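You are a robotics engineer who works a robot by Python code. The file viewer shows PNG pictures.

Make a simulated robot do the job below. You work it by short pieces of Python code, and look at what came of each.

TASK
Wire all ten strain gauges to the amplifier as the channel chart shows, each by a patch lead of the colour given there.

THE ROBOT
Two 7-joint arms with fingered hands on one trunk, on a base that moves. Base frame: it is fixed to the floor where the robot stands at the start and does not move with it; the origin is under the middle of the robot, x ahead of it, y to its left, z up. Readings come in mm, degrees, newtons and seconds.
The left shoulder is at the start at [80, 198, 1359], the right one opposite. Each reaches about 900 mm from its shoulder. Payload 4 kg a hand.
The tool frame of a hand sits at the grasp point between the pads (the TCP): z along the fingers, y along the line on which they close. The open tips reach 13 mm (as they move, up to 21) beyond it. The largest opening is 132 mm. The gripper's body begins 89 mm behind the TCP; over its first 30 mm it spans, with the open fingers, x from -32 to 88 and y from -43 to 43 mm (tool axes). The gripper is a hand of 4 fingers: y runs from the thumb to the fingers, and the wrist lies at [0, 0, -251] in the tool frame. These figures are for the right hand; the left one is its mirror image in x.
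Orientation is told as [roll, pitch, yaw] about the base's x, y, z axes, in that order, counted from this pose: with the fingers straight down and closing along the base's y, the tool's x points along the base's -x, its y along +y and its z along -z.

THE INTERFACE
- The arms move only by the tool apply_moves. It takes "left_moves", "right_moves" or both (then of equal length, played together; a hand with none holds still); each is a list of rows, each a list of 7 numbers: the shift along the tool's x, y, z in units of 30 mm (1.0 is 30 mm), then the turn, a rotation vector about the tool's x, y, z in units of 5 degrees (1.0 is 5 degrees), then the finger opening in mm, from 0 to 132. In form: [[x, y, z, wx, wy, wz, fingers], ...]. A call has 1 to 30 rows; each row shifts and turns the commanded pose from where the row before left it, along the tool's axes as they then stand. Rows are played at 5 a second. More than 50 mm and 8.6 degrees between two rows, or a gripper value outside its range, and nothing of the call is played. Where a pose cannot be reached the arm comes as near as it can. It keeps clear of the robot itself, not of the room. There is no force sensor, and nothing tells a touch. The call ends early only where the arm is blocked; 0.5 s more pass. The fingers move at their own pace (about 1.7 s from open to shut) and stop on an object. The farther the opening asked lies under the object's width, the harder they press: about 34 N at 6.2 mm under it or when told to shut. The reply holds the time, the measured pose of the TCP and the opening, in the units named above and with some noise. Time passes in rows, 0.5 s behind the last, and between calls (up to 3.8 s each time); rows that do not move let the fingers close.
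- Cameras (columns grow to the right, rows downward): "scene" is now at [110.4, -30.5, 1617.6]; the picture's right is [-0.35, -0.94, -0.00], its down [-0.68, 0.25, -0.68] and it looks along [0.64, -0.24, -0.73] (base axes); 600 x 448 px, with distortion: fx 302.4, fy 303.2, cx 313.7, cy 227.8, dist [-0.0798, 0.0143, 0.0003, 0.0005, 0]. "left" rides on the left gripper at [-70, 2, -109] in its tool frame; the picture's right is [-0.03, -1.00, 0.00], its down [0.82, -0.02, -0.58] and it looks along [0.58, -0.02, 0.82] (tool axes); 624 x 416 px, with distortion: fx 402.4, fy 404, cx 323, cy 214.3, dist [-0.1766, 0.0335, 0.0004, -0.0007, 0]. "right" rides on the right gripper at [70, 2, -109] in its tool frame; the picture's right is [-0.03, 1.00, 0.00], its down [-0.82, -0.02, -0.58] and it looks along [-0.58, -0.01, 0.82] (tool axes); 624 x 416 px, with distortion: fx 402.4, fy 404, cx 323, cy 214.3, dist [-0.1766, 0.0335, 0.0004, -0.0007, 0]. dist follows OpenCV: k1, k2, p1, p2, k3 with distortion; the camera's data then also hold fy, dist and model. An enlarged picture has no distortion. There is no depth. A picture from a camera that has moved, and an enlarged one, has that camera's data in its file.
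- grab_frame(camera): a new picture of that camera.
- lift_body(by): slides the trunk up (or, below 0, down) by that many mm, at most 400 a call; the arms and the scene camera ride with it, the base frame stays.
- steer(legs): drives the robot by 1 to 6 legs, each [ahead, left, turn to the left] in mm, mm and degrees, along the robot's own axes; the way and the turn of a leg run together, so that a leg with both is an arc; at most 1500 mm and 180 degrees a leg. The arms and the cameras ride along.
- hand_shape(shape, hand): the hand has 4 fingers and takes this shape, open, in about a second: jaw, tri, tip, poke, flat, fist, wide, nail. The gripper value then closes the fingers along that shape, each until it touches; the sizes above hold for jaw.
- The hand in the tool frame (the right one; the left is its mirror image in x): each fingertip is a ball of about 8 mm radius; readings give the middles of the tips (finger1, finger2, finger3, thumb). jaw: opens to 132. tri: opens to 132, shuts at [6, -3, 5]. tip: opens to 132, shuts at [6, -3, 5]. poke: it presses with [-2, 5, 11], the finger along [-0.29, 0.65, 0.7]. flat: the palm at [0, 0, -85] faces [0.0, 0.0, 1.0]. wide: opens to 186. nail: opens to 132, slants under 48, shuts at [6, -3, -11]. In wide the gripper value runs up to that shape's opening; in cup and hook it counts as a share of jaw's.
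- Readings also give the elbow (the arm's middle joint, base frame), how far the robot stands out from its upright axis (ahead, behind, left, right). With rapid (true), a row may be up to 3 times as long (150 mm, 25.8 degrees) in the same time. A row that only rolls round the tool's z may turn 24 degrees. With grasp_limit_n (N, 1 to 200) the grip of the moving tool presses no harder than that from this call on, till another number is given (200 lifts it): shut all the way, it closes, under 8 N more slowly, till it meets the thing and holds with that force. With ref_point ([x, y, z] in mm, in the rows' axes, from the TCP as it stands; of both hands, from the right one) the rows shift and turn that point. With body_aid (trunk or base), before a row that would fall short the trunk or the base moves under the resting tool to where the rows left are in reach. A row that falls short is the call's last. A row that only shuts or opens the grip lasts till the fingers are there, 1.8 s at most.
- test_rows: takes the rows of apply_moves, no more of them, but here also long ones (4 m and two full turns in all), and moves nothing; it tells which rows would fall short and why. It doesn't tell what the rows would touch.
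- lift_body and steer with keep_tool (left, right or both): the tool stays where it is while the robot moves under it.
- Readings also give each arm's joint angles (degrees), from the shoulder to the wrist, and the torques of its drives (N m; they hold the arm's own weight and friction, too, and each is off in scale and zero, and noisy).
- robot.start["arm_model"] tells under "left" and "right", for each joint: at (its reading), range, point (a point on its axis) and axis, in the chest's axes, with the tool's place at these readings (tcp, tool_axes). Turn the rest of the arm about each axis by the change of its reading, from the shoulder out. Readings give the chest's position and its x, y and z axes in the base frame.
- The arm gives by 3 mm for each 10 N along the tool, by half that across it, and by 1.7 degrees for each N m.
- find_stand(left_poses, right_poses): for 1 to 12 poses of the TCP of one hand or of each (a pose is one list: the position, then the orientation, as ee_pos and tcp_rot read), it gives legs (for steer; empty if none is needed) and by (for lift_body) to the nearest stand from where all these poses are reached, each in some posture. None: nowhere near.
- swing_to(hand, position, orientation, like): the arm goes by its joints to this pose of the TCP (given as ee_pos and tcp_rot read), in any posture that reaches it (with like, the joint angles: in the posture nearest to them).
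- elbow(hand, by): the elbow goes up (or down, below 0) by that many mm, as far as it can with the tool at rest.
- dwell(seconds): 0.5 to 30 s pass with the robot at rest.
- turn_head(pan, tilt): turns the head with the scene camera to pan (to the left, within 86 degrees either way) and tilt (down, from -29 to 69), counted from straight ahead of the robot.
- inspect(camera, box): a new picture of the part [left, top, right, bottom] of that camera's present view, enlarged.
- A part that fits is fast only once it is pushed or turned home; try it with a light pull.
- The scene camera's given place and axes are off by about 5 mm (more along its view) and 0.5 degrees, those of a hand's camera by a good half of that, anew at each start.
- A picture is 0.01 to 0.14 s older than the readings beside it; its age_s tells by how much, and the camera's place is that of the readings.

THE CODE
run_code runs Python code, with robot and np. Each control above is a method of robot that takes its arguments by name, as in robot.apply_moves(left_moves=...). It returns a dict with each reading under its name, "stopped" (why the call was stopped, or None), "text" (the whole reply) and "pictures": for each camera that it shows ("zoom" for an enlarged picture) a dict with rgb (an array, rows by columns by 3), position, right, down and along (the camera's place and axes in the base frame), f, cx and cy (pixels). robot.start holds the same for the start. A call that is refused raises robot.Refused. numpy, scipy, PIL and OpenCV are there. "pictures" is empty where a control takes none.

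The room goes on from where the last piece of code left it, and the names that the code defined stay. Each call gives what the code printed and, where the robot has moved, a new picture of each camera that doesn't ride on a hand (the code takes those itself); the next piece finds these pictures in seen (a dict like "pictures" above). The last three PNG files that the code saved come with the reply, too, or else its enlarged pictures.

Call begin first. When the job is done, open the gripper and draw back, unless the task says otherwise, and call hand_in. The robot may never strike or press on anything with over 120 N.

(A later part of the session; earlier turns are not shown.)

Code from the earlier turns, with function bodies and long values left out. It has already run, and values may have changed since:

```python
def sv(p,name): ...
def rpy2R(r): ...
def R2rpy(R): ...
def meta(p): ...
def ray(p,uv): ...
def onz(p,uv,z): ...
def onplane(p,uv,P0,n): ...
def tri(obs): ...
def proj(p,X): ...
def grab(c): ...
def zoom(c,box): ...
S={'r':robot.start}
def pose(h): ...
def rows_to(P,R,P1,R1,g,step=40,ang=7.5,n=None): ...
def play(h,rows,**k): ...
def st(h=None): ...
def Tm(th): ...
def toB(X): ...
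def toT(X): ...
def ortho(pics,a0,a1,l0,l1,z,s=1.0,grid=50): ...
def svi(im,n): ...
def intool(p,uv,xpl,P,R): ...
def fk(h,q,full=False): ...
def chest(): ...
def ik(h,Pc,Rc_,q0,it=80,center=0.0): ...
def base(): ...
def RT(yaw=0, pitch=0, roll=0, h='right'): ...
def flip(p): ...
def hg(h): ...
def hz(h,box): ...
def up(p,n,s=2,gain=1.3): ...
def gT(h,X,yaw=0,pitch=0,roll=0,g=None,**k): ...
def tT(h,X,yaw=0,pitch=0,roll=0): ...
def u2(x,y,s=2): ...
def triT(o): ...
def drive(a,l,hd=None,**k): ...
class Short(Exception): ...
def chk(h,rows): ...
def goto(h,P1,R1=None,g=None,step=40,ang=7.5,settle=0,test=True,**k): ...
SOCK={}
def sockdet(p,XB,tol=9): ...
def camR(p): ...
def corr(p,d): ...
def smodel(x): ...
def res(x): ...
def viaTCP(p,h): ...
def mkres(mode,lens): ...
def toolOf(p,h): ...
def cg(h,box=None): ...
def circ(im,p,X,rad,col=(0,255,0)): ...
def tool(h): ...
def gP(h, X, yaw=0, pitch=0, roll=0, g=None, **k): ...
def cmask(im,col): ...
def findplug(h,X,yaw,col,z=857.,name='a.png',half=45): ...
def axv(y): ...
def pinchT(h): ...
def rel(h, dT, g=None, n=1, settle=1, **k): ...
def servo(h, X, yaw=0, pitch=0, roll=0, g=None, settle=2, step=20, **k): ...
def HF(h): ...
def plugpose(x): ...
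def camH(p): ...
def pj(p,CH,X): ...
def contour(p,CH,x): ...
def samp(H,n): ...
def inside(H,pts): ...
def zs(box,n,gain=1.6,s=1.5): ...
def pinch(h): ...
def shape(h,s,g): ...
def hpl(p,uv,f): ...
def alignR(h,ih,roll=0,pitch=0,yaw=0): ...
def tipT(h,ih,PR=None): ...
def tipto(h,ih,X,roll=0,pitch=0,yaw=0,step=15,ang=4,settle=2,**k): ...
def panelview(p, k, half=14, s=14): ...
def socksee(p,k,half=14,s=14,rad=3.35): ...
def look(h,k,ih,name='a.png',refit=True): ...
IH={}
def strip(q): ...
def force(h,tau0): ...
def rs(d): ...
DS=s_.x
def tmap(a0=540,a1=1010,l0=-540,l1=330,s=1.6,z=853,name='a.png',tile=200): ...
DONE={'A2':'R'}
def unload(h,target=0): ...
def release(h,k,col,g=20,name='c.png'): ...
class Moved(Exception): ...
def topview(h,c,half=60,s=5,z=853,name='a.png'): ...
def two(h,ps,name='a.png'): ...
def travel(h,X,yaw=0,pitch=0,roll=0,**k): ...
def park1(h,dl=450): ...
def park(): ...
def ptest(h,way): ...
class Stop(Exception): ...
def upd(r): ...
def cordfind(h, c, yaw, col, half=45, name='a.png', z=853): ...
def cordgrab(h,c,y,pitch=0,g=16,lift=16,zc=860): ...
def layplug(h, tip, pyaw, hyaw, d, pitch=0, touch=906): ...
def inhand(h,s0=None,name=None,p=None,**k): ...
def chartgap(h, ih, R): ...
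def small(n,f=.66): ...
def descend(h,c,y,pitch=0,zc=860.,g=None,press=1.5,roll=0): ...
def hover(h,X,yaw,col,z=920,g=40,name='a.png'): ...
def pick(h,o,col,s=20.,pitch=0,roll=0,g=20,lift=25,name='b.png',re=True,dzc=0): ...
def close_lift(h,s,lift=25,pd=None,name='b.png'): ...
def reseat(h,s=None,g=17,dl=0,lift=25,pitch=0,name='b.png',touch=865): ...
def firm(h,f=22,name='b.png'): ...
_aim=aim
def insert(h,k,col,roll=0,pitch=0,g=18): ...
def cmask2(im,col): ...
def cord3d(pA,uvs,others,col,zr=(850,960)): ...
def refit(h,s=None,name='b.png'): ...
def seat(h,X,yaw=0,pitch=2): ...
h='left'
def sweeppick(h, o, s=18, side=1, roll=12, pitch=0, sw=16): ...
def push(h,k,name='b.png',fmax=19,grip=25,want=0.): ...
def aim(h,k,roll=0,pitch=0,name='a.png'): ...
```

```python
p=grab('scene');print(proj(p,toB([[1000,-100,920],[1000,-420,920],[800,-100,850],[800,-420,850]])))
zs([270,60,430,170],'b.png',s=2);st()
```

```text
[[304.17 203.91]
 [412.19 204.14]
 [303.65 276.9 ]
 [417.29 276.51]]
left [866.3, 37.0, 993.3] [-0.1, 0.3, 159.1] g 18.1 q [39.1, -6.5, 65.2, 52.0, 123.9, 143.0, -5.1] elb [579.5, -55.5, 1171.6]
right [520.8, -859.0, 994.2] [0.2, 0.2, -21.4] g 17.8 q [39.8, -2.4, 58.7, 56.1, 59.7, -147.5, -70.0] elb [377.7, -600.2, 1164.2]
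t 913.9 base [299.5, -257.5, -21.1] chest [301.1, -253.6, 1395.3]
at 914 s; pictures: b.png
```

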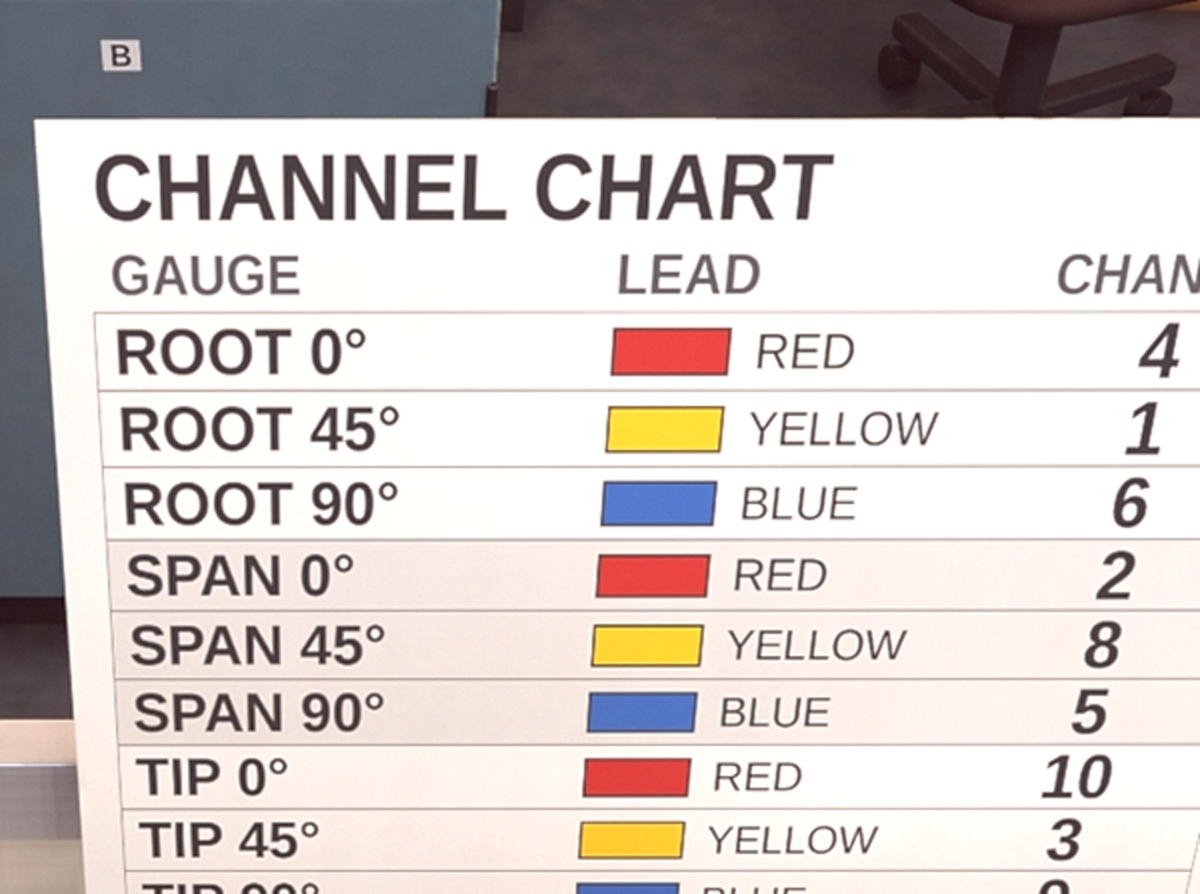

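```python
zs([290,185,425,285],'a.png',s=2)
```

```text
at 914 s; pictures: a.png
```

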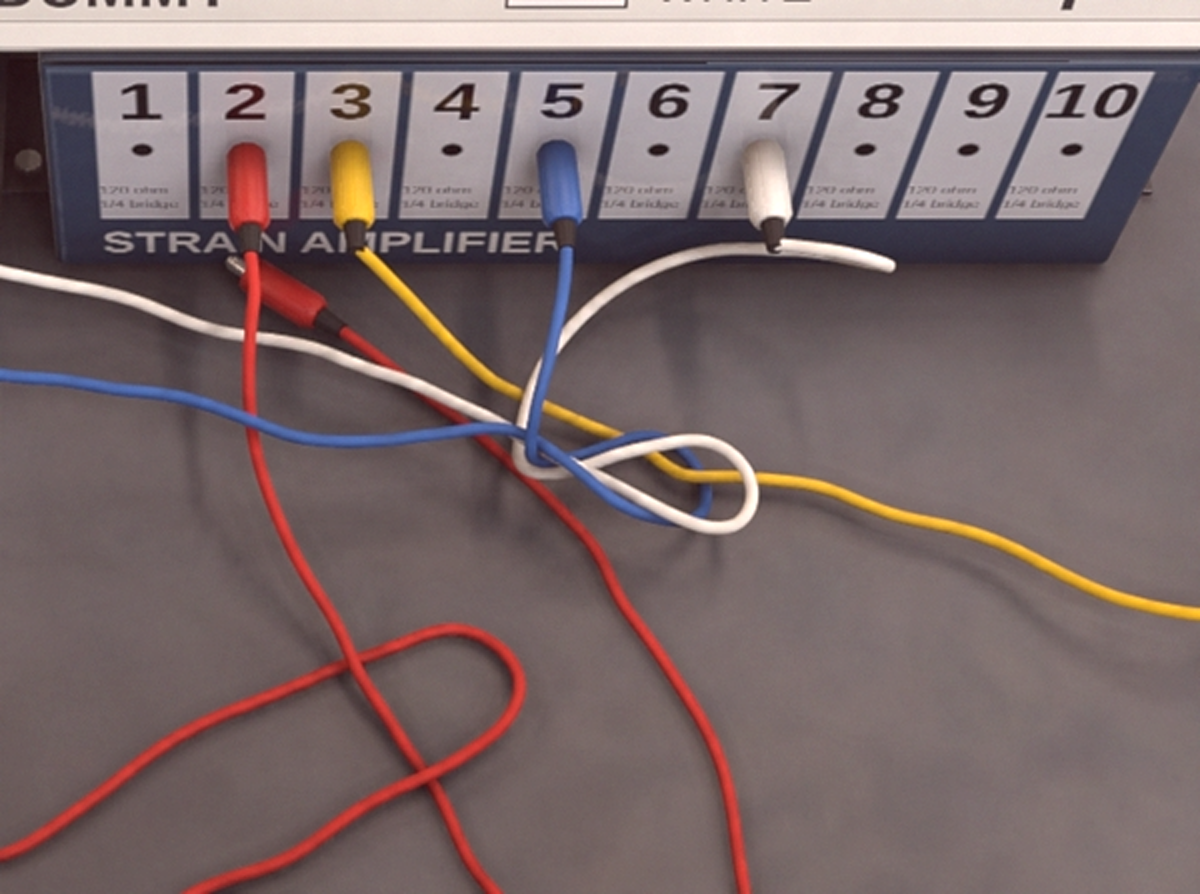

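```python
p=grab('scene');c=proj(p,toB([[695,35,853]]))[0];print(c)
zs([c[0]-50,c[1]-37,c[0]+50,c[1]+38],'a.png',s=1.5)
ptest('right',[([800,-400,1000],0,0,0),([750,-150,1000],60,0,0),([700,-20,950],115,0,0),([700,-20,860],115,0,0)])
ptest('left',[([750,150,1000],60,0,0),([700,-20,950],115,0,0),([700,-20,860],115,0,0)])
```

```text
[251.51 313.63]
10 every row is in reach
7 left hand would fall short: row 7 (row 7: joint 7 at its end (1 is at the shoulder); short by 21.0 mm and 0.0 degrees; another posture of the arm reaches the last pose; with body_aid the robot looks for a place from which the rows are in reach)
at 914 s; pictures: scene, a.png
```

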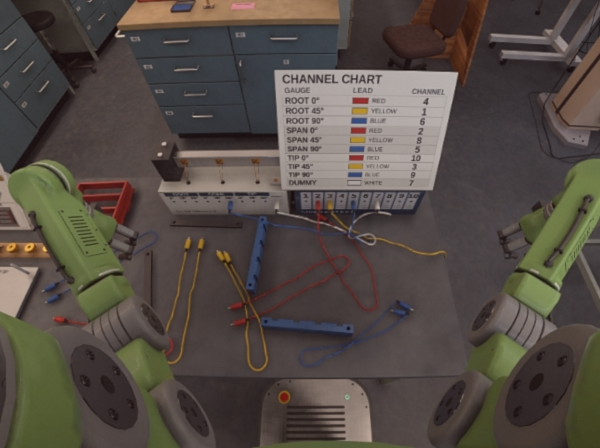

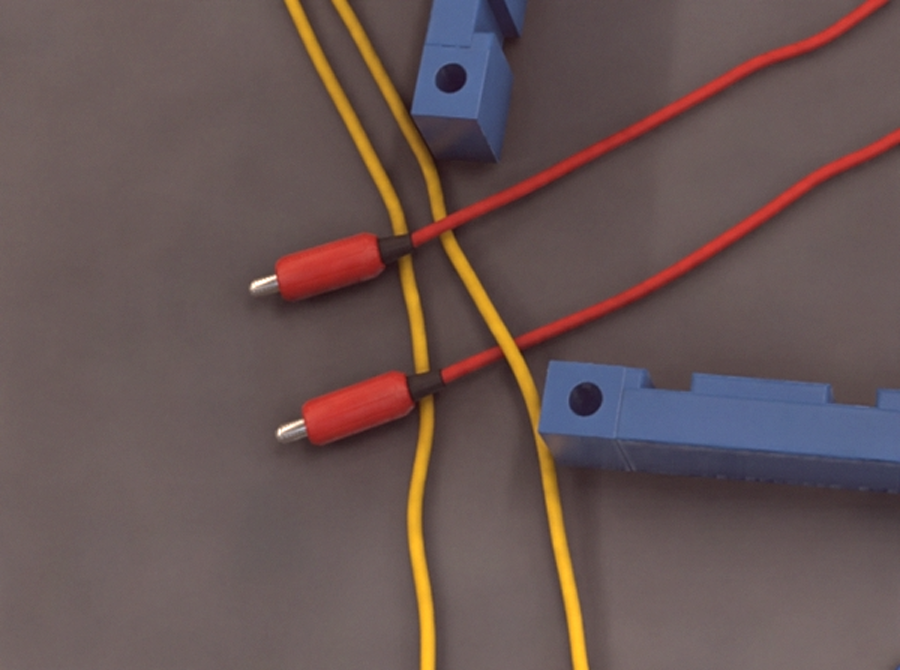

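```python
h='right'
gP(h,[800,-400,1000],0,0);gP(h,[750,-150,1000],60,0);gP(h,[708,-35,915],113,0,g=20,settle=2)
c,y=cordfind(h,[707,-33],115,'R');st(h)
```

```text
cord [709.91 -31.65] 124.61286868846621
right [647.0, -306.1, 905.0] [0.3, 0.1, 92.0] g 19.6 q [-46.0, -16.1, 50.8, 71.2, 50.3, -134.8, -106.9] elb [372.6, -434.2, 1109.9]
t 920.6 base [299.5, -257.5, -21.1] chest [299.3, -253.0, 1386.7]
at 921 s; pictures: scene, a.png
```

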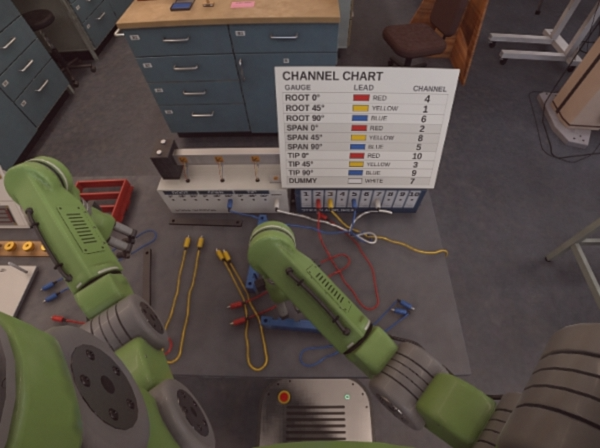

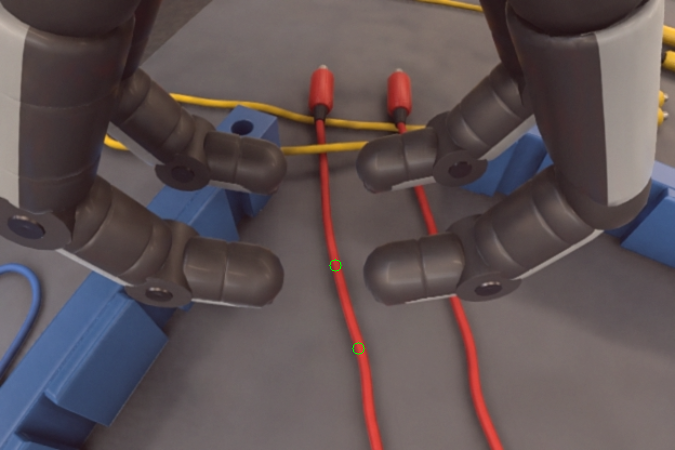

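```python
c,y=cordfind(h,[718,-44],122,'R',name=None)
try:
    cordgrab(h,c,min(y,120))
except Short as e: print(e)
st(h)
```

```text
cord [718.27 -43.83] 125.86209609973223
down [718.61 -42.98 858.85] aim [718.27 -43.83] F [ 0.15  0.03 -0.79]
right [658.6, -317.2, 863.7] [0.2, -0.1, 98.7] g 0.0 q [-43.7, -12.6, 42.9, 71.6, 45.5, -127.5, -120.8] elb [372.9, -436.6, 1088.8]
t 926.2 base [299.5, -257.5, -21.1] chest [299.4, -252.7, 1380.2]
at 926 s; pictures: scene, b.png
```

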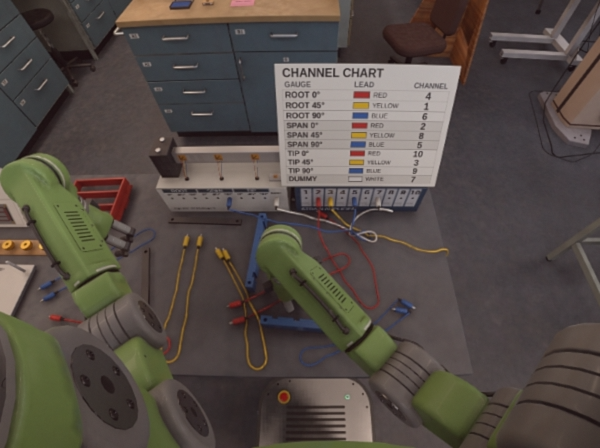

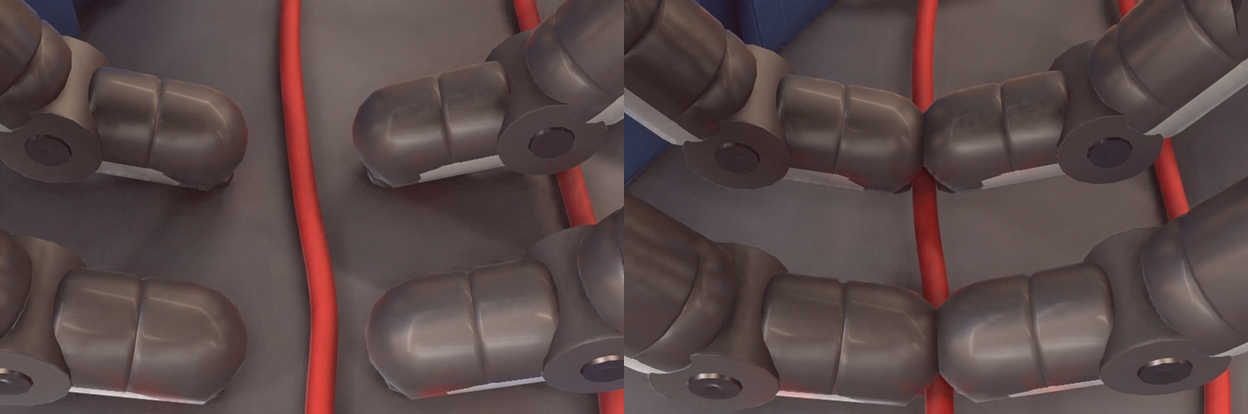

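```python
ps=[]
gP(h,[735,-72,900],118,0,step=12,settle=1);ps.append(cg(h))
gP(h,[765,-115,940],112,0,step=12,settle=2);ps.append(cg(h));two(h,ps)
```

```text
at 929 s; pictures: scene, a.png
```

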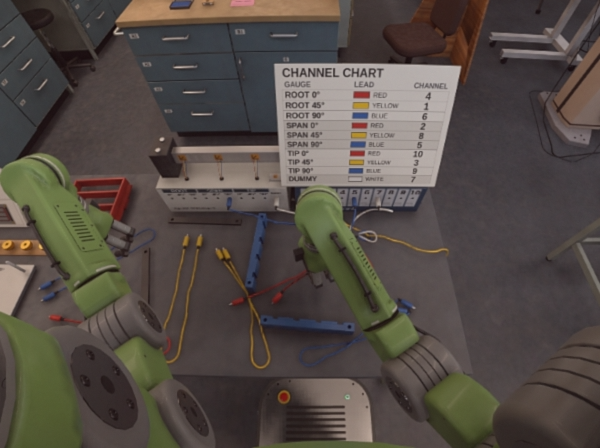

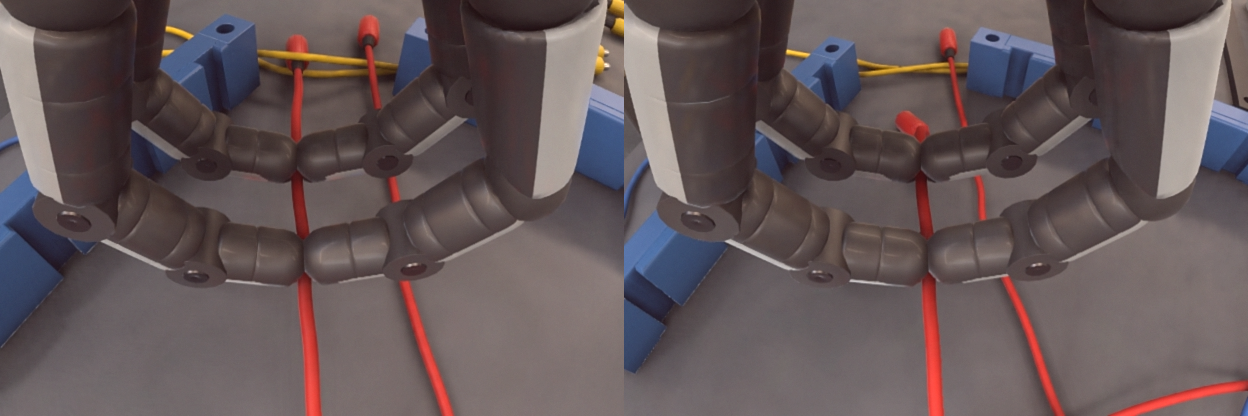

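```python
gP(h,[775,-120,985],100,0,step=15,settle=0)
gP(h,[830,-130,985],70,0,step=15,settle=4);pA=cg(h);up(pA,'a.png',1.3)
p=grab('scene');c=proj(p,toB([[840,-80,920]]))[0];pB=corr(zs([c[0]-60,c[1]-45,c[0]+60,c[1]+45],'b.png',s=1.2),DS)
```

```text
at 933 s; pictures: scene, a.png, b.png
```

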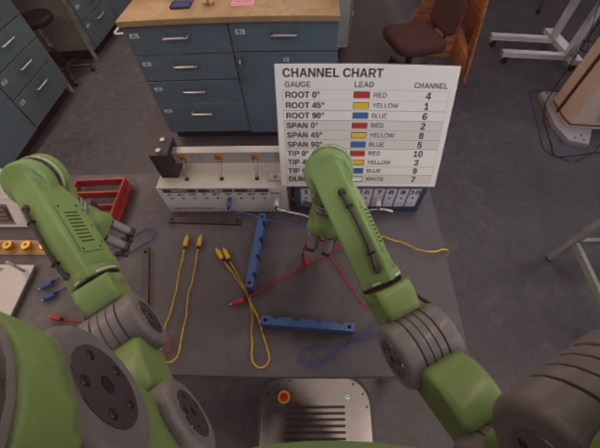

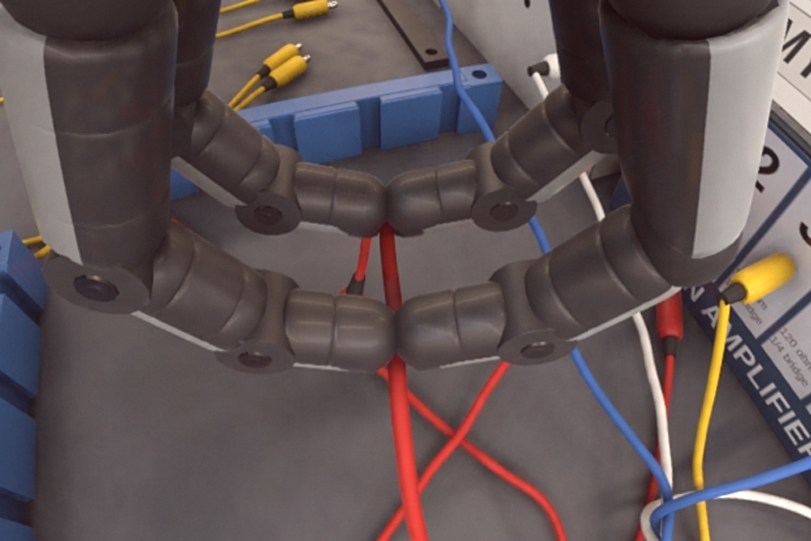

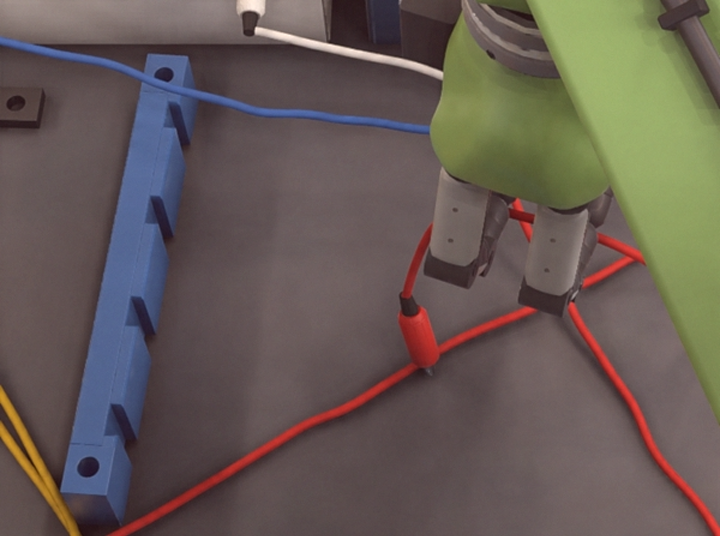

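```python
print(triT([(pA,(357/1.3,281/1.3)),(pB,(405/1.2,295/1.2))]))
print(toT(onz(pB,(431/1.2,376/1.2),851)),pinchT(h)[0])
```

```text
(array([829.03, -93.96, 899.14]), [1.27, 1.27])
[ 812.73 -104.1   851.  ] [ 828.72 -129.83  985.64]
at 933 s; pictures: none, as the robot has not moved
```

```python
gP(h,[835,-125,1003],70,0,step=12)
gP(h,[895,-100,1003],70,0,step=12,settle=4)
gP(h,[892,-100,987],70,0,step=8,settle=1)
ps=[]
for X in ([872,-100,982],[852,-101,968],[836,-105,945],[826,-112,925]):
    gP(h,X,70,0,step=10)
rel(h,[0,0,0],settle=1)
p=grab('scene');c=proj(p,toB([[850,-80,880]]))[0];pB=corr(zs([c[0]-60,c[1]-45,c[0]+60,c[1]+45],'b.png',s=1.2),DS);up(cg(h),'a.png',1.2)
```

```text
at 941 s; pictures: scene, b.png, a.png
```

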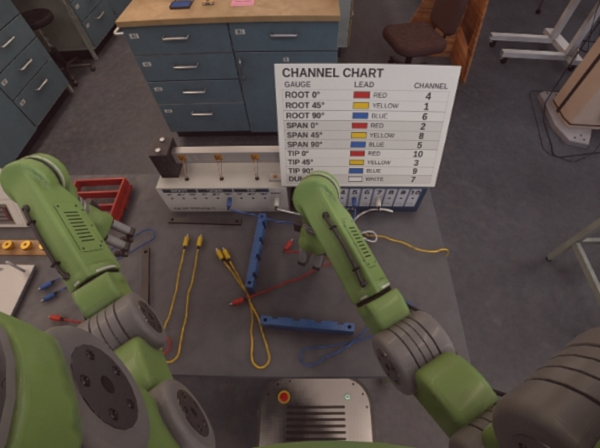

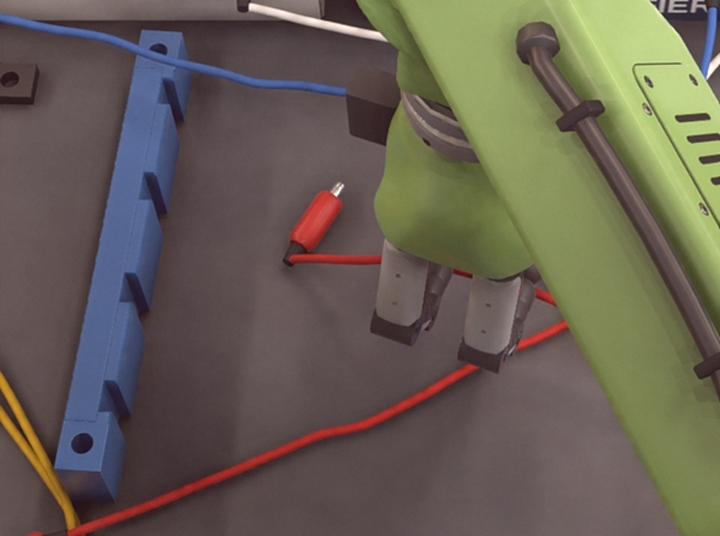

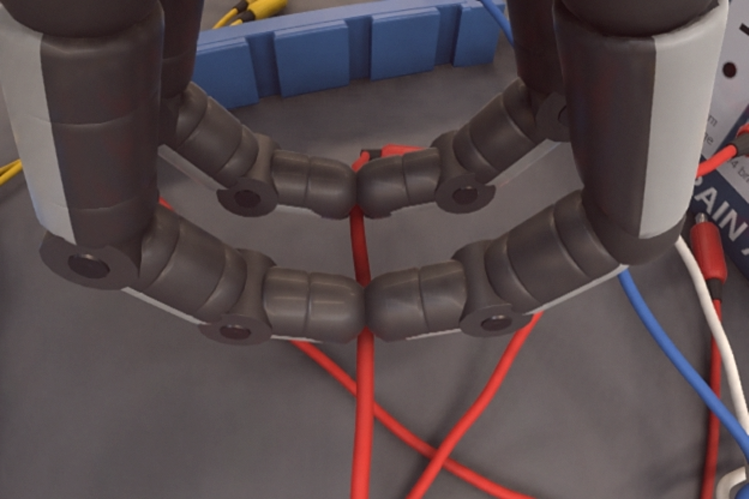

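```python
gP(h,[805,-120,900],66,0,step=10);gP(h,[790,-128,875],62,0,step=10,settle=1)
rel(h,[0,0,0],g=24,settle=3);rel(h,[0,0,60],n=3,settle=0)
p=corr(grab('scene'),DS)
o=hover(h,[862,-52],-15,'R')
```

```text
at 949 s; pictures: scene, a.png
```

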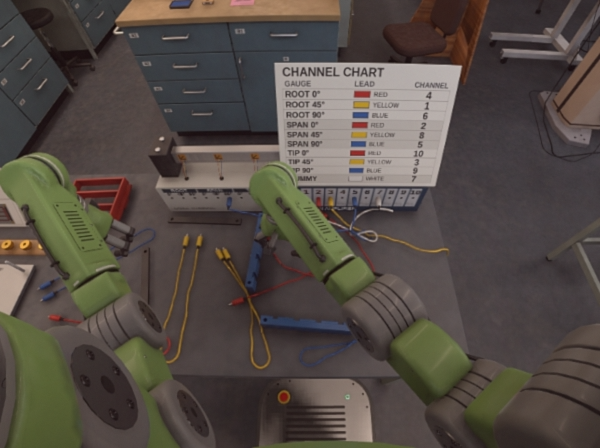

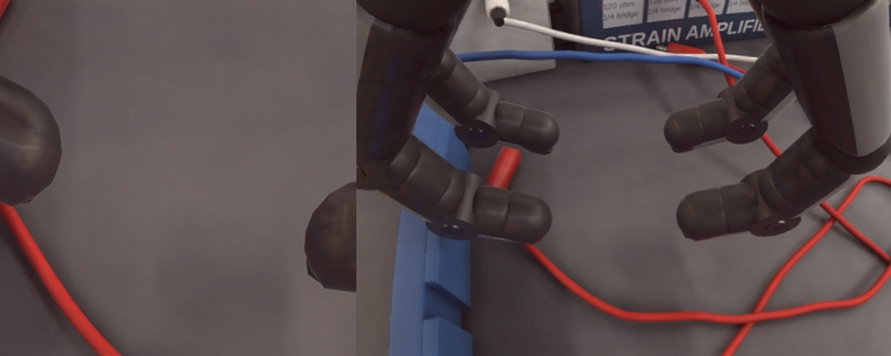

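```python
gP(h,[880,-15,950],-20,0,g=60,settle=2)
o=findplug(h,[895,-3],-30,'R',half=70)
```

```text
plug [906.98  -1.09] yaw -29.4 L 32.4 W 13.5
at 950 s; pictures: scene
```

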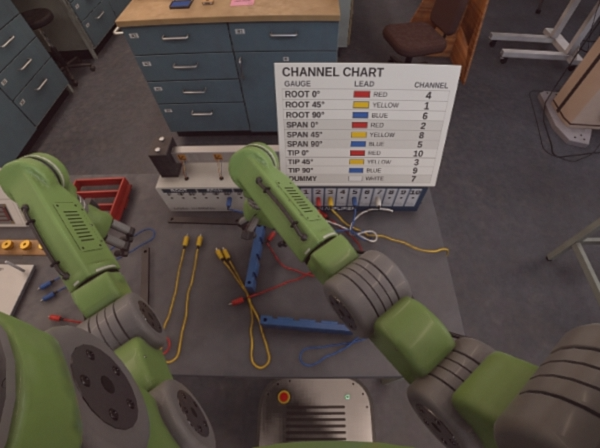

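```python
small('a.png',.6)
```

```text
at 950 s; pictures: a.png
```

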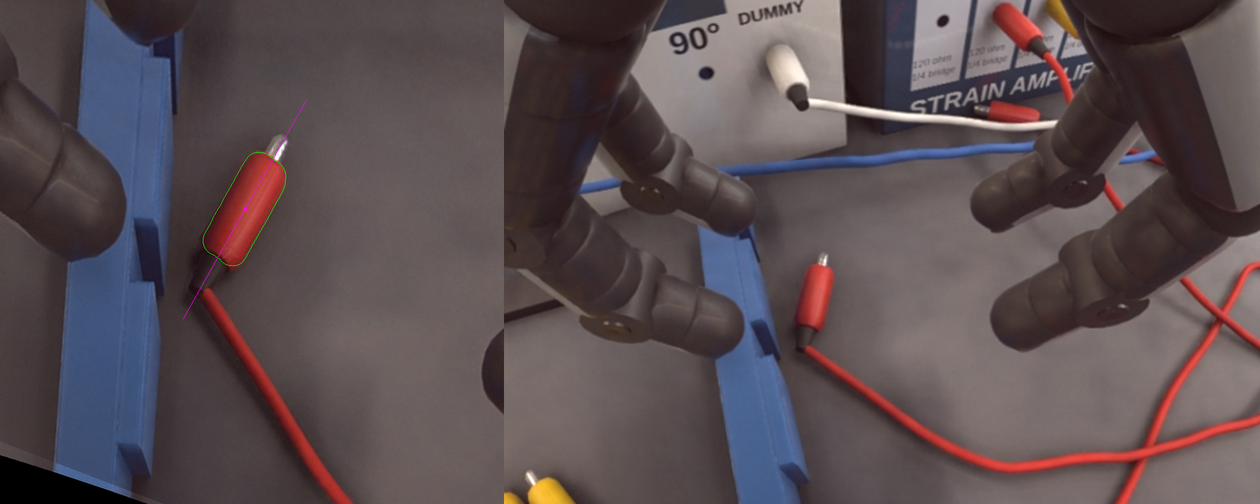

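```python
gP(h,[815,-42,925],45,0,g=22,settle=2)
c,y=cordfind(h,[820,-33],45,'R')
```

```text
cord [820.08 -33.08] 56.135590007719784
at 953 s; pictures: scene, a.png
```

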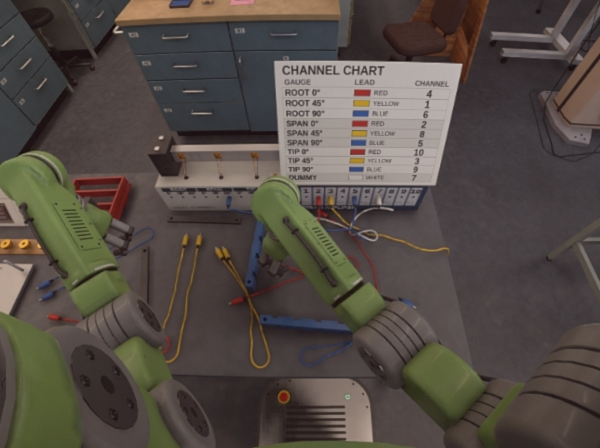

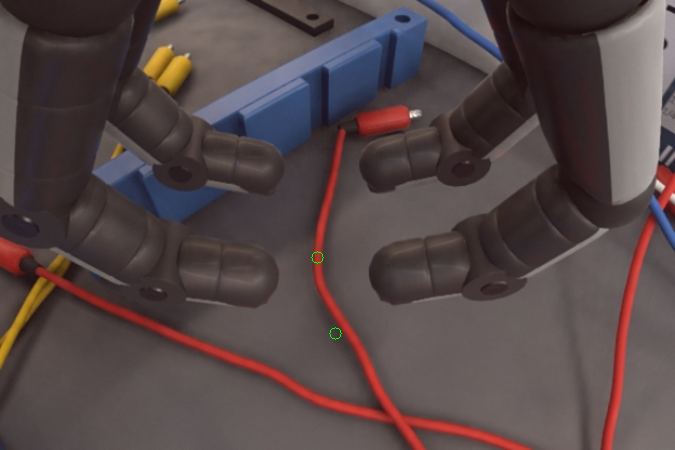

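```python
cordgrab(h,np.array([817.5,-37]),63,g=18);small('b.png',.6)
gP(h,[812,-75,930],68,0,step=12);gP(h,[800,-110,990],85,0,step=15)
gP(h,[745,-110,990],100,0,step=15,settle=2)
gP(h,[745,-120,965],100,0,step=10);gP(h,[748,-150,930],100,0,step=10);gP(h,[752,-185,885],100,0,step=10,settle=1)
up(cg(h),'a.png',1.2)
```

```text
down [817.49 -38.01 857.31] aim [817.5 -37. ] F [ 0.01 -0.02 -1.62]
at 967 s; pictures: scene, b.png, a.png
```

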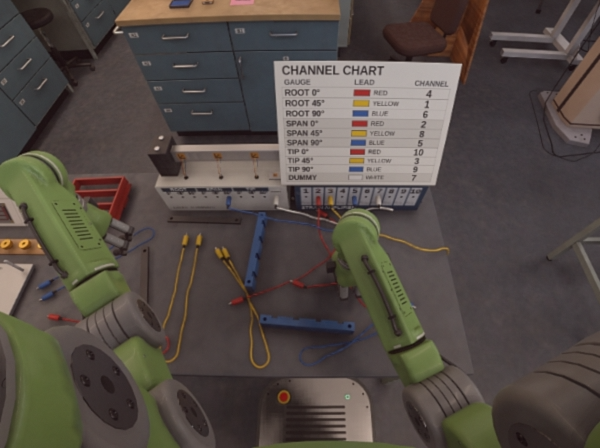

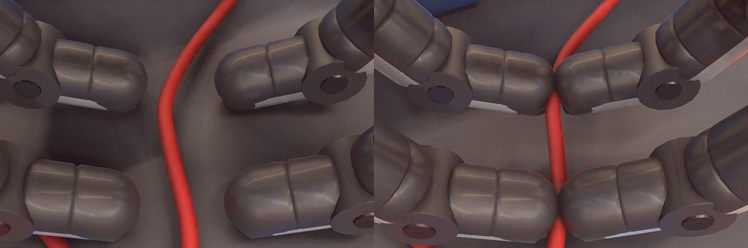

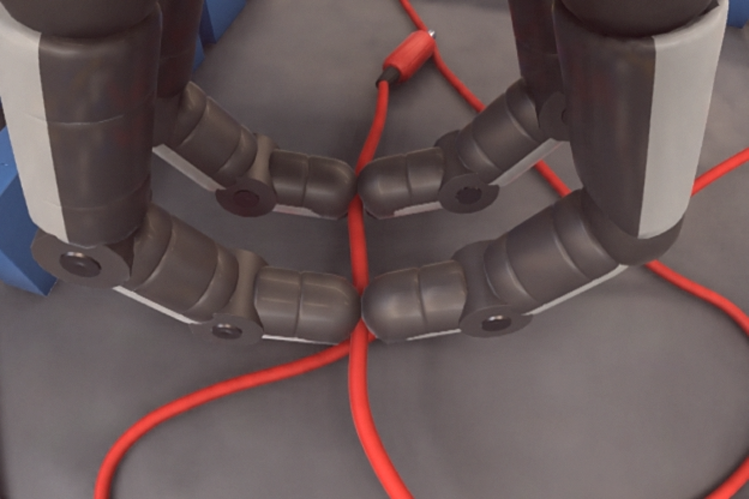

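```python
gP(h,[715,-200,880],95,0,step=10,settle=1)
rel(h,[0,0,0],g=24,settle=3);rel(h,[0,0,50],n=3,settle=1);up(cg(h),'c.png',1)
o=hover(h,[748,-90],65,'R')
```

```text
at 973 s; pictures: scene, c.png, a.png
```

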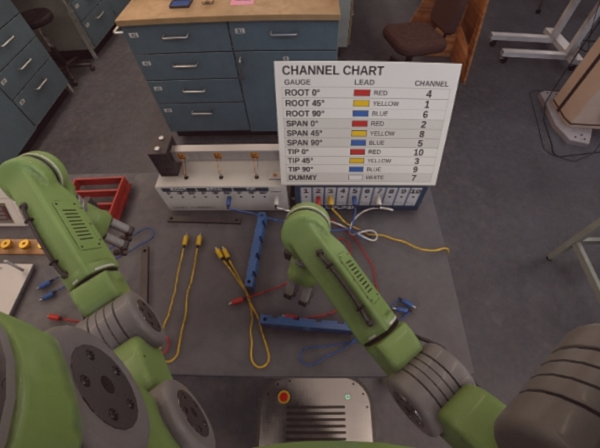

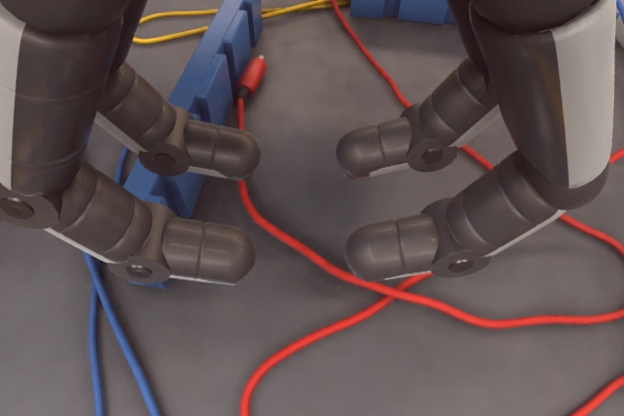

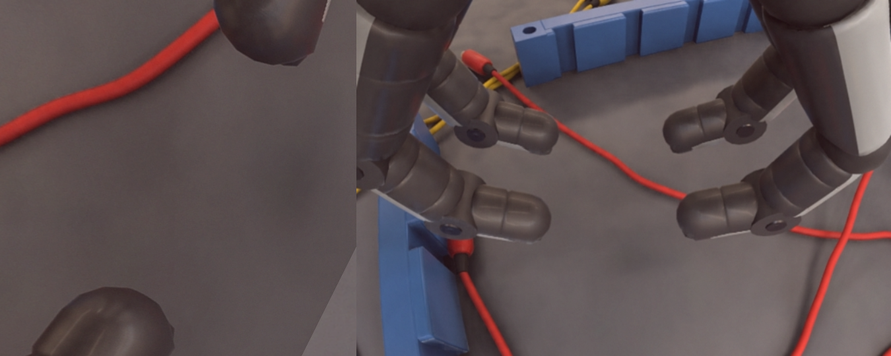

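```python
gP(h,[760,-150,1000],30,0);park1('right',480);tmap(520,1010,-560,300,1.4);pass
```

```text
STOPPED: stopped in row 8 (right hand): the arm was blocked; the commanded pose is now the measured one
Traceback (most recent call last):
  File "code26", line 9, in gP
    R=RT(yaw,pitch,roll,h);return goto(h,toB(X)-R@pinch(h),R,g,**k)
                                  ~~~~^^^^^^^^^^^^^^^^^^^^^^^^^^^^^
  File "code21", line 17, in goto
    return play(h,rows+[[0,0,0,0,0,0,gg]]*settle,**k)
  File "code4", line 21, in play
    r=upd(robot.apply_moves(**{h+'_moves':rows[i:i+30]},**k))
  File "code81", line 5, in upd
    if r.get('stopped'): print('STOPPED:',r['stopped']);raise Stop(r['stopped'])
                                                        ^^^^^^^^^^^^^^^^^^^^^^^^
Stop: stopped in row 8 (right hand): the arm was blocked; the commanded pose is now the measured one
at 977 s; pictures: scene
```

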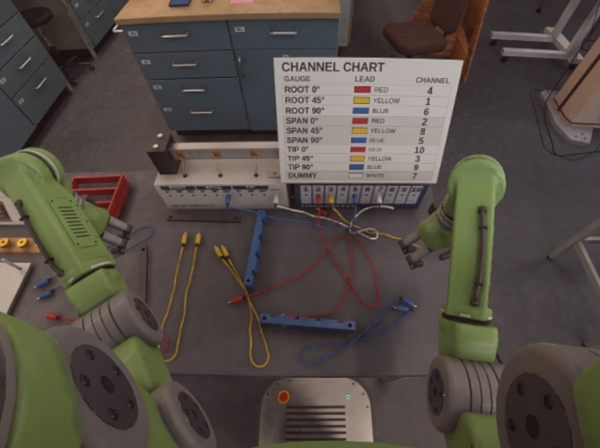

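```python
st('right');print(pinchT('right')[0]);print([j['range'] for j in robot.start['arm_model']['right']['joints']] if 'joints' in robot.start['arm_model']['right'] else robot.start['arm_model']['right']);tmap(520,1010,-560,300,1.4);pass
```

```text
right [585.1, -626.7, 989.4] [0.3, 0.3, -5.1] g 38.1 q [8.8, -41.3, 87.0, 69.0, 65.3, -153.9, -49.7] elb [330.7, -481.7, 1149.6]
t 977.2 base [299.5, -257.5, -21.1] chest [299.4, -252.2, 1364.6]
[ 788.8  -369.95 1001.08]
{'at': [36.61, -40.98, 89.93, 64.83, 62.2, -150.43, -64.43], 'range': [[-107.0, 107.0], [-66.0, 124.0], [-26.0, 95.0], [2.0, 147.0], [-164.0, 164.0], [-164.0, 164.0], [-172.0, 172.0]], 'point': [[77.2, -195.8, 100.6], [77.3, -196.0, 0.5], [-10.8, -130.4, -126.5], [110.0, -220.2, -209.3], [193.4, -282.1, -202.7], [345.6, -395.2, -118.6], [345.8, -395.4, -188.6]], 'axis': [[0.002, -0.0012, -1.0], [-0.5964, -0.8027, -0.0002], [-0.5964, -0.8027, -0.0002], [-0.5964, -0.8027, -0.0002], [0.7338, -0.5453, 0.4053], [0.3754, -0.7819, -0.4976], [0.0031, -0.0018, -1.0]], 'slides': [False, False, False, False, False, False, False], 'tcp': [346.4, -395.7, -369.9], 'tool_axes': [[-1.0, -0.0001, -0.0031], [-0.0001, 1.0, -0.0018], [0.0031, -0.0018, -1.0]]}
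at 977 s; pictures: a.png
```

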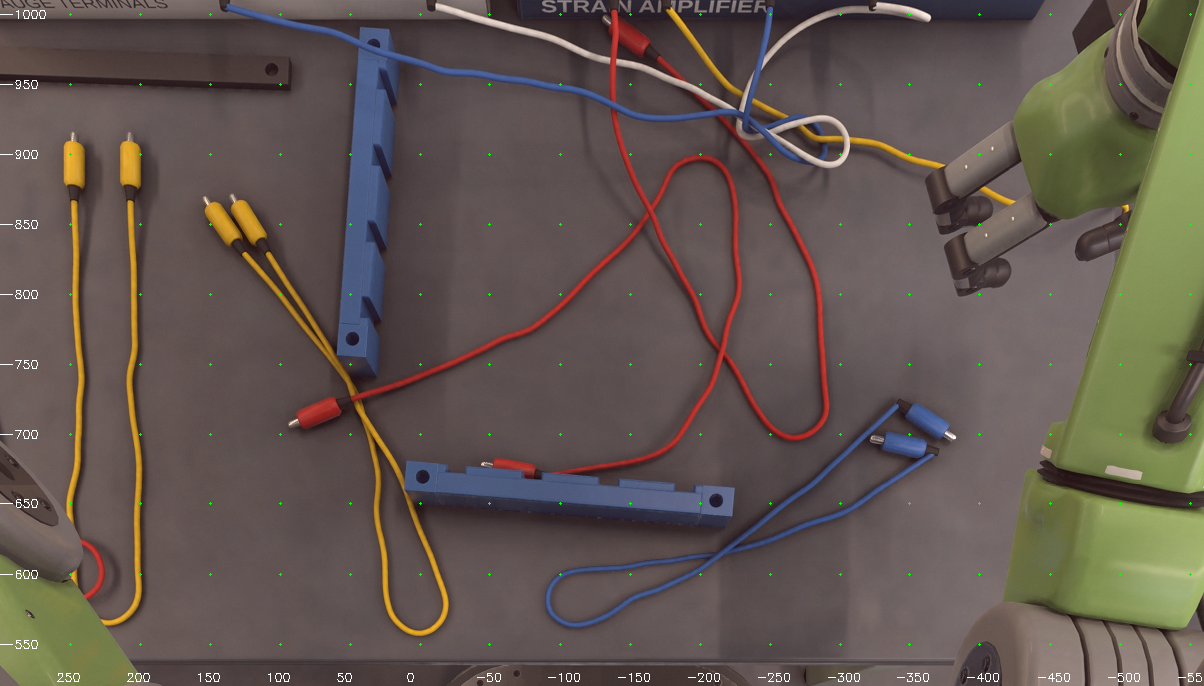

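```python
upd(robot.lift_body(by=30));gP('right',[850,-400,1030],0,0);park1('right',480)
drive(265,-100);st()
h='left'
gP(h,[760,250,1000],-40,0,g=30)
o=hover(h,[715,68],-70,'R',g=34)
```

```text
STOPPED: the arm was blocked; the commanded pose is now the measured one
Traceback (most recent call last):
  File "code146", line 1, in <module>
    upd(robot.lift_body(by=30));gP('right',[850,-400,1030],0,0);park1('right',480)
    ~~~^^^^^^^^^^^^^^^^^^^^^^^^
  File "code81", line 5, in upd
    if r.get('stopped'): print('STOPPED:',r['stopped']);raise Stop(r['stopped'])
                                                        ^^^^^^^^^^^^^^^^^^^^^^^^
Stop: the arm was blocked; the commanded pose is now the measured one
at 978 s; pictures: scene
```

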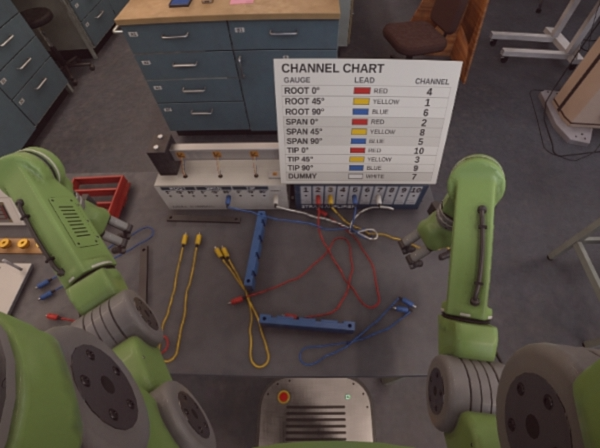

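```python
print(S['r']['text'][:600])
try:
    gP('right',[850,-360,1000],10,0)
except Stop as e: pass
st('right')
```

```text
t: 978.0
left_ee_pos: [868.2, 37.5, 997.4]
left_tcp_rot: [-0.1, 0.2, 159.1]
left_gripper_width: 18.1
left_shape: nail
left_fingertips: [[-18.1, 17.0, -10.9], [18.6, 18.4, -11.1], [18.0, -17.4, -11.4], [-18.3, -17.3, -10.8]]
left_joint angles: [38.9, -7.0, 72.3, 47.5, 120.2, 147.6, -8.5]
left_joint torques: [-0.22, 12.14, 11.99, 6.42, 0.22, 0.13, 0.16]
left_elbow: [584.0, -49.9, 1164.0]
right_ee_pos: [585.3, -627.9, 992.8]
right_tcp_rot: [0.4, 0.4, -5.0]
right_gripper_width: 38.1
right_shape: nail
right_fingertips: [[18.1, 29.0, -11.1], [-17.5, 28.0, -11.7], [-17.6, -27.8, -9.5], [17.7, -28.2, 
right [644.9, -638.3, 990.6] [0.4, -0.1, -10.9] g 38.1 q [5.7, -25.4, 82.5, 56.0, 61.1, -148.8, -45.0] elb [382.0, -504.9, 1156.5]
t 979.1 base [299.6, -257.5, -21.1] chest [299.4, -252.0, 1368.3]
at 979 s; pictures: scene
```

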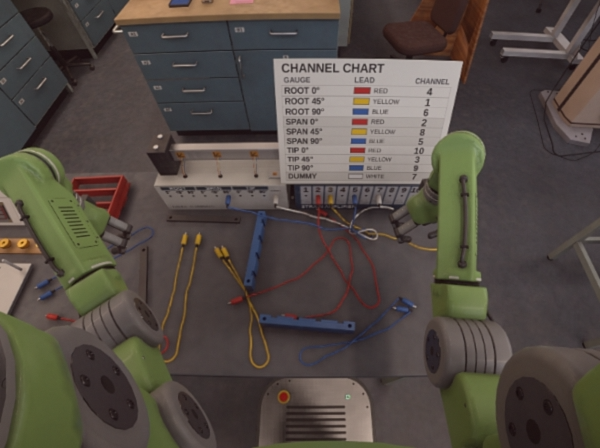

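```python
upd(robot.lift_body(by=30));gP('right',[830,-610,1020],0,0)
drive(265,-100);st()
h='left'
gP(h,[760,250,1000],-40,0,g=30)
o=hover(h,[715,68],-70,'R',g=34)
```

```text
base T [261.44 -98.18] 0.04999999999999716
left [778.5, 106.6, 1027.4] [-0.1, 0.4, 159.1] g 18.1 q [38.9, -7.0, 72.1, 47.4, 120.7, 147.0, -8.0] elb [498.4, 16.5, 1196.3]
right [449.3, -788.7, 1011.9] [-0.4, -0.3, -21.1] g 38.1 q [37.7, -2.7, 66.2, 47.0, 55.5, -142.3, -72.3] elb [294.6, -530.3, 1188.3]
t 984.6 base [208.4, -185.9, -21.1] chest [209.6, -183.4, 1400.0]
plug [714.93  71.85] yaw -68.6 L 33.7 W 13.5
at 989 s; pictures: scene, a.png
```

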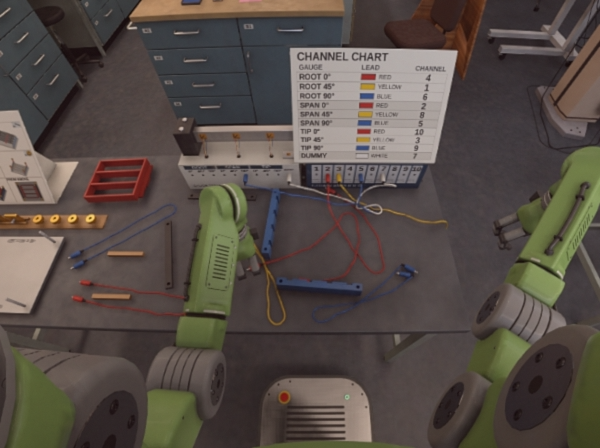

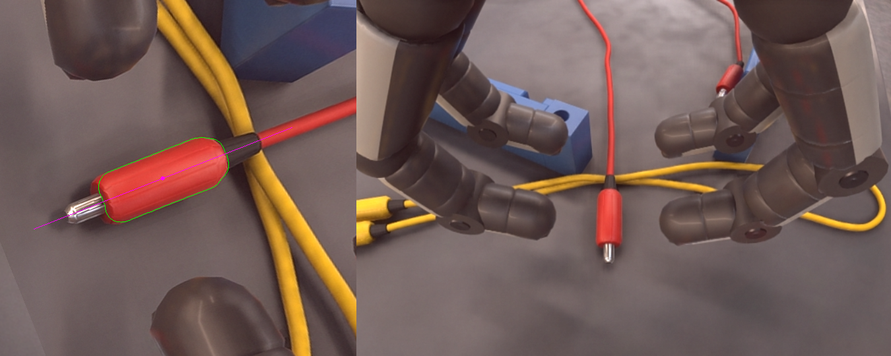

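```python
y=o[1];c=o[0]-4*axv(y)
servo(h,[*c,890],y,0,g=22);descend(h,c,y,0,zc=860,press=1,g=20)
pd=cg(h,[198,90,408,290]);rel(h,[0,0,0],g=6,settle=4,grasp_limit_n=5);rel(h,[0,0,24],n=3)
two(h,[pd,cg(h,[198,90,408,290])],'b.png');small('b.png',.6)
gP(h,[705,130,885],-90,0,step=12);gP(h,[715,150,885],-140,0,step=12,settle=1);up(cg(h),'a.png',1)
```

```text
down [713.05  75.44 859.07] aim [713.47  75.58] F [0.45 0.14 0.12]
at 999 s; pictures: scene, b.png, a.png
```

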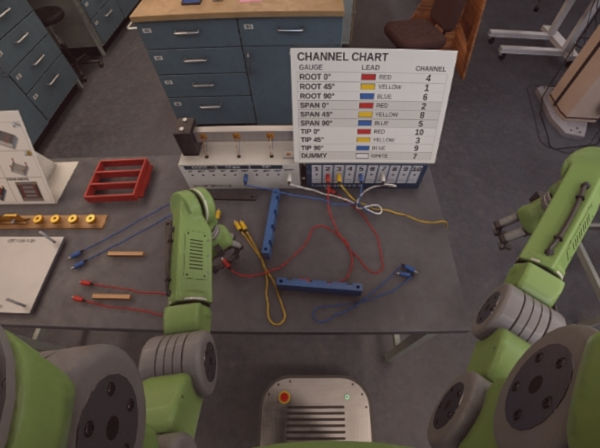

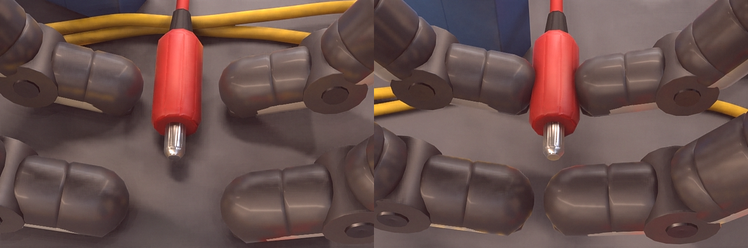

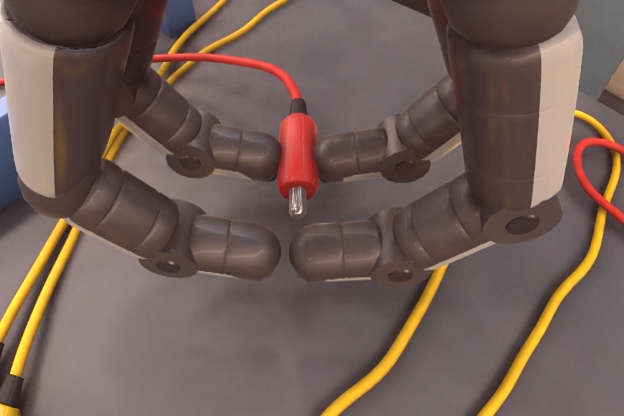

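```python
gP(h,[715,140,880],-125,0,step=12);servo(h,[715,140,863],-125,0,step=8,settle=1)
rel(h,[0,0,0],g=22,settle=3);p1=cg(h);rel(h,[0,0,50],n=3,settle=1);p2=cg(h);two(h,[p1,p2],'c.png');small('c.png',.7)
o=findplug(h,[715,140],55,'R',name=None)
```

```text
plug [709.62 134.5 ] yaw 81.1 L 34.2 W 14.0
at 1004 s; pictures: scene, c.png
```

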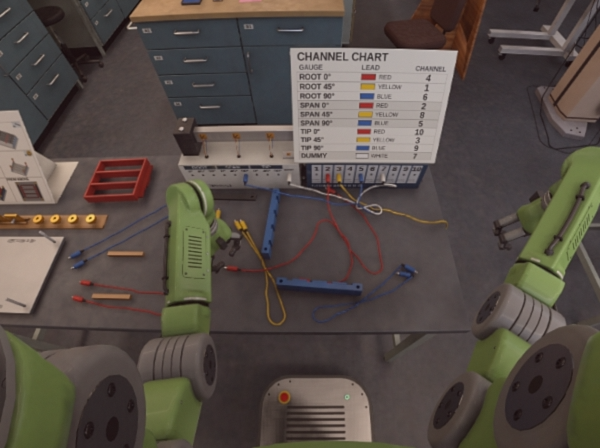

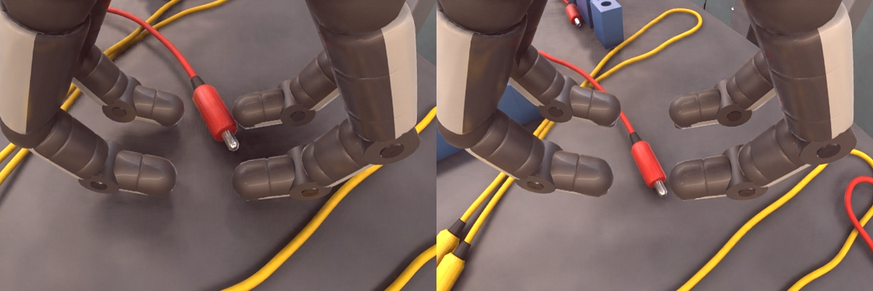

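```python
gP(h,[720,140,960],-20,0,g=34);gP(h,[715,137,950],50,0)
o=hover(h,o[0],80,'R',g=34);st(h)
ih=pick(h,o,'R',s=20)
```

```text
plug [710.08 136.66] yaw 81.2 L 31.8 W 13.8
left [700.1, -146.1, 908.5] [0.0, -0.3, -121.2] g 32.3 q [2.6, -10.4, 30.5, 89.5, 125.2, 141.4, 112.6] elb [414.1, -48.0, 1093.9]
t 1011.8 base [208.8, -186.2, -21.1] chest [213.4, -186.6, 1403.3]
plug [710.72 137.5 ] yaw 81.2 L 32.1 W 13.7
down [707.87 130.51 859.78] aim [709.81 131.61] F [ 0.54  0.1  -1.83]
left s 20.6 dy -0.3 dz -4.0 yaw -0.4 pitch -2.8 tip [30.16 -0.51 -5.51] score 56
1018.6 [  8.2 -12.   13.1 -10.  -12.6 -10.5 -10.  -12.2]
at 1019 s; pictures: scene, a.png, b.png
```

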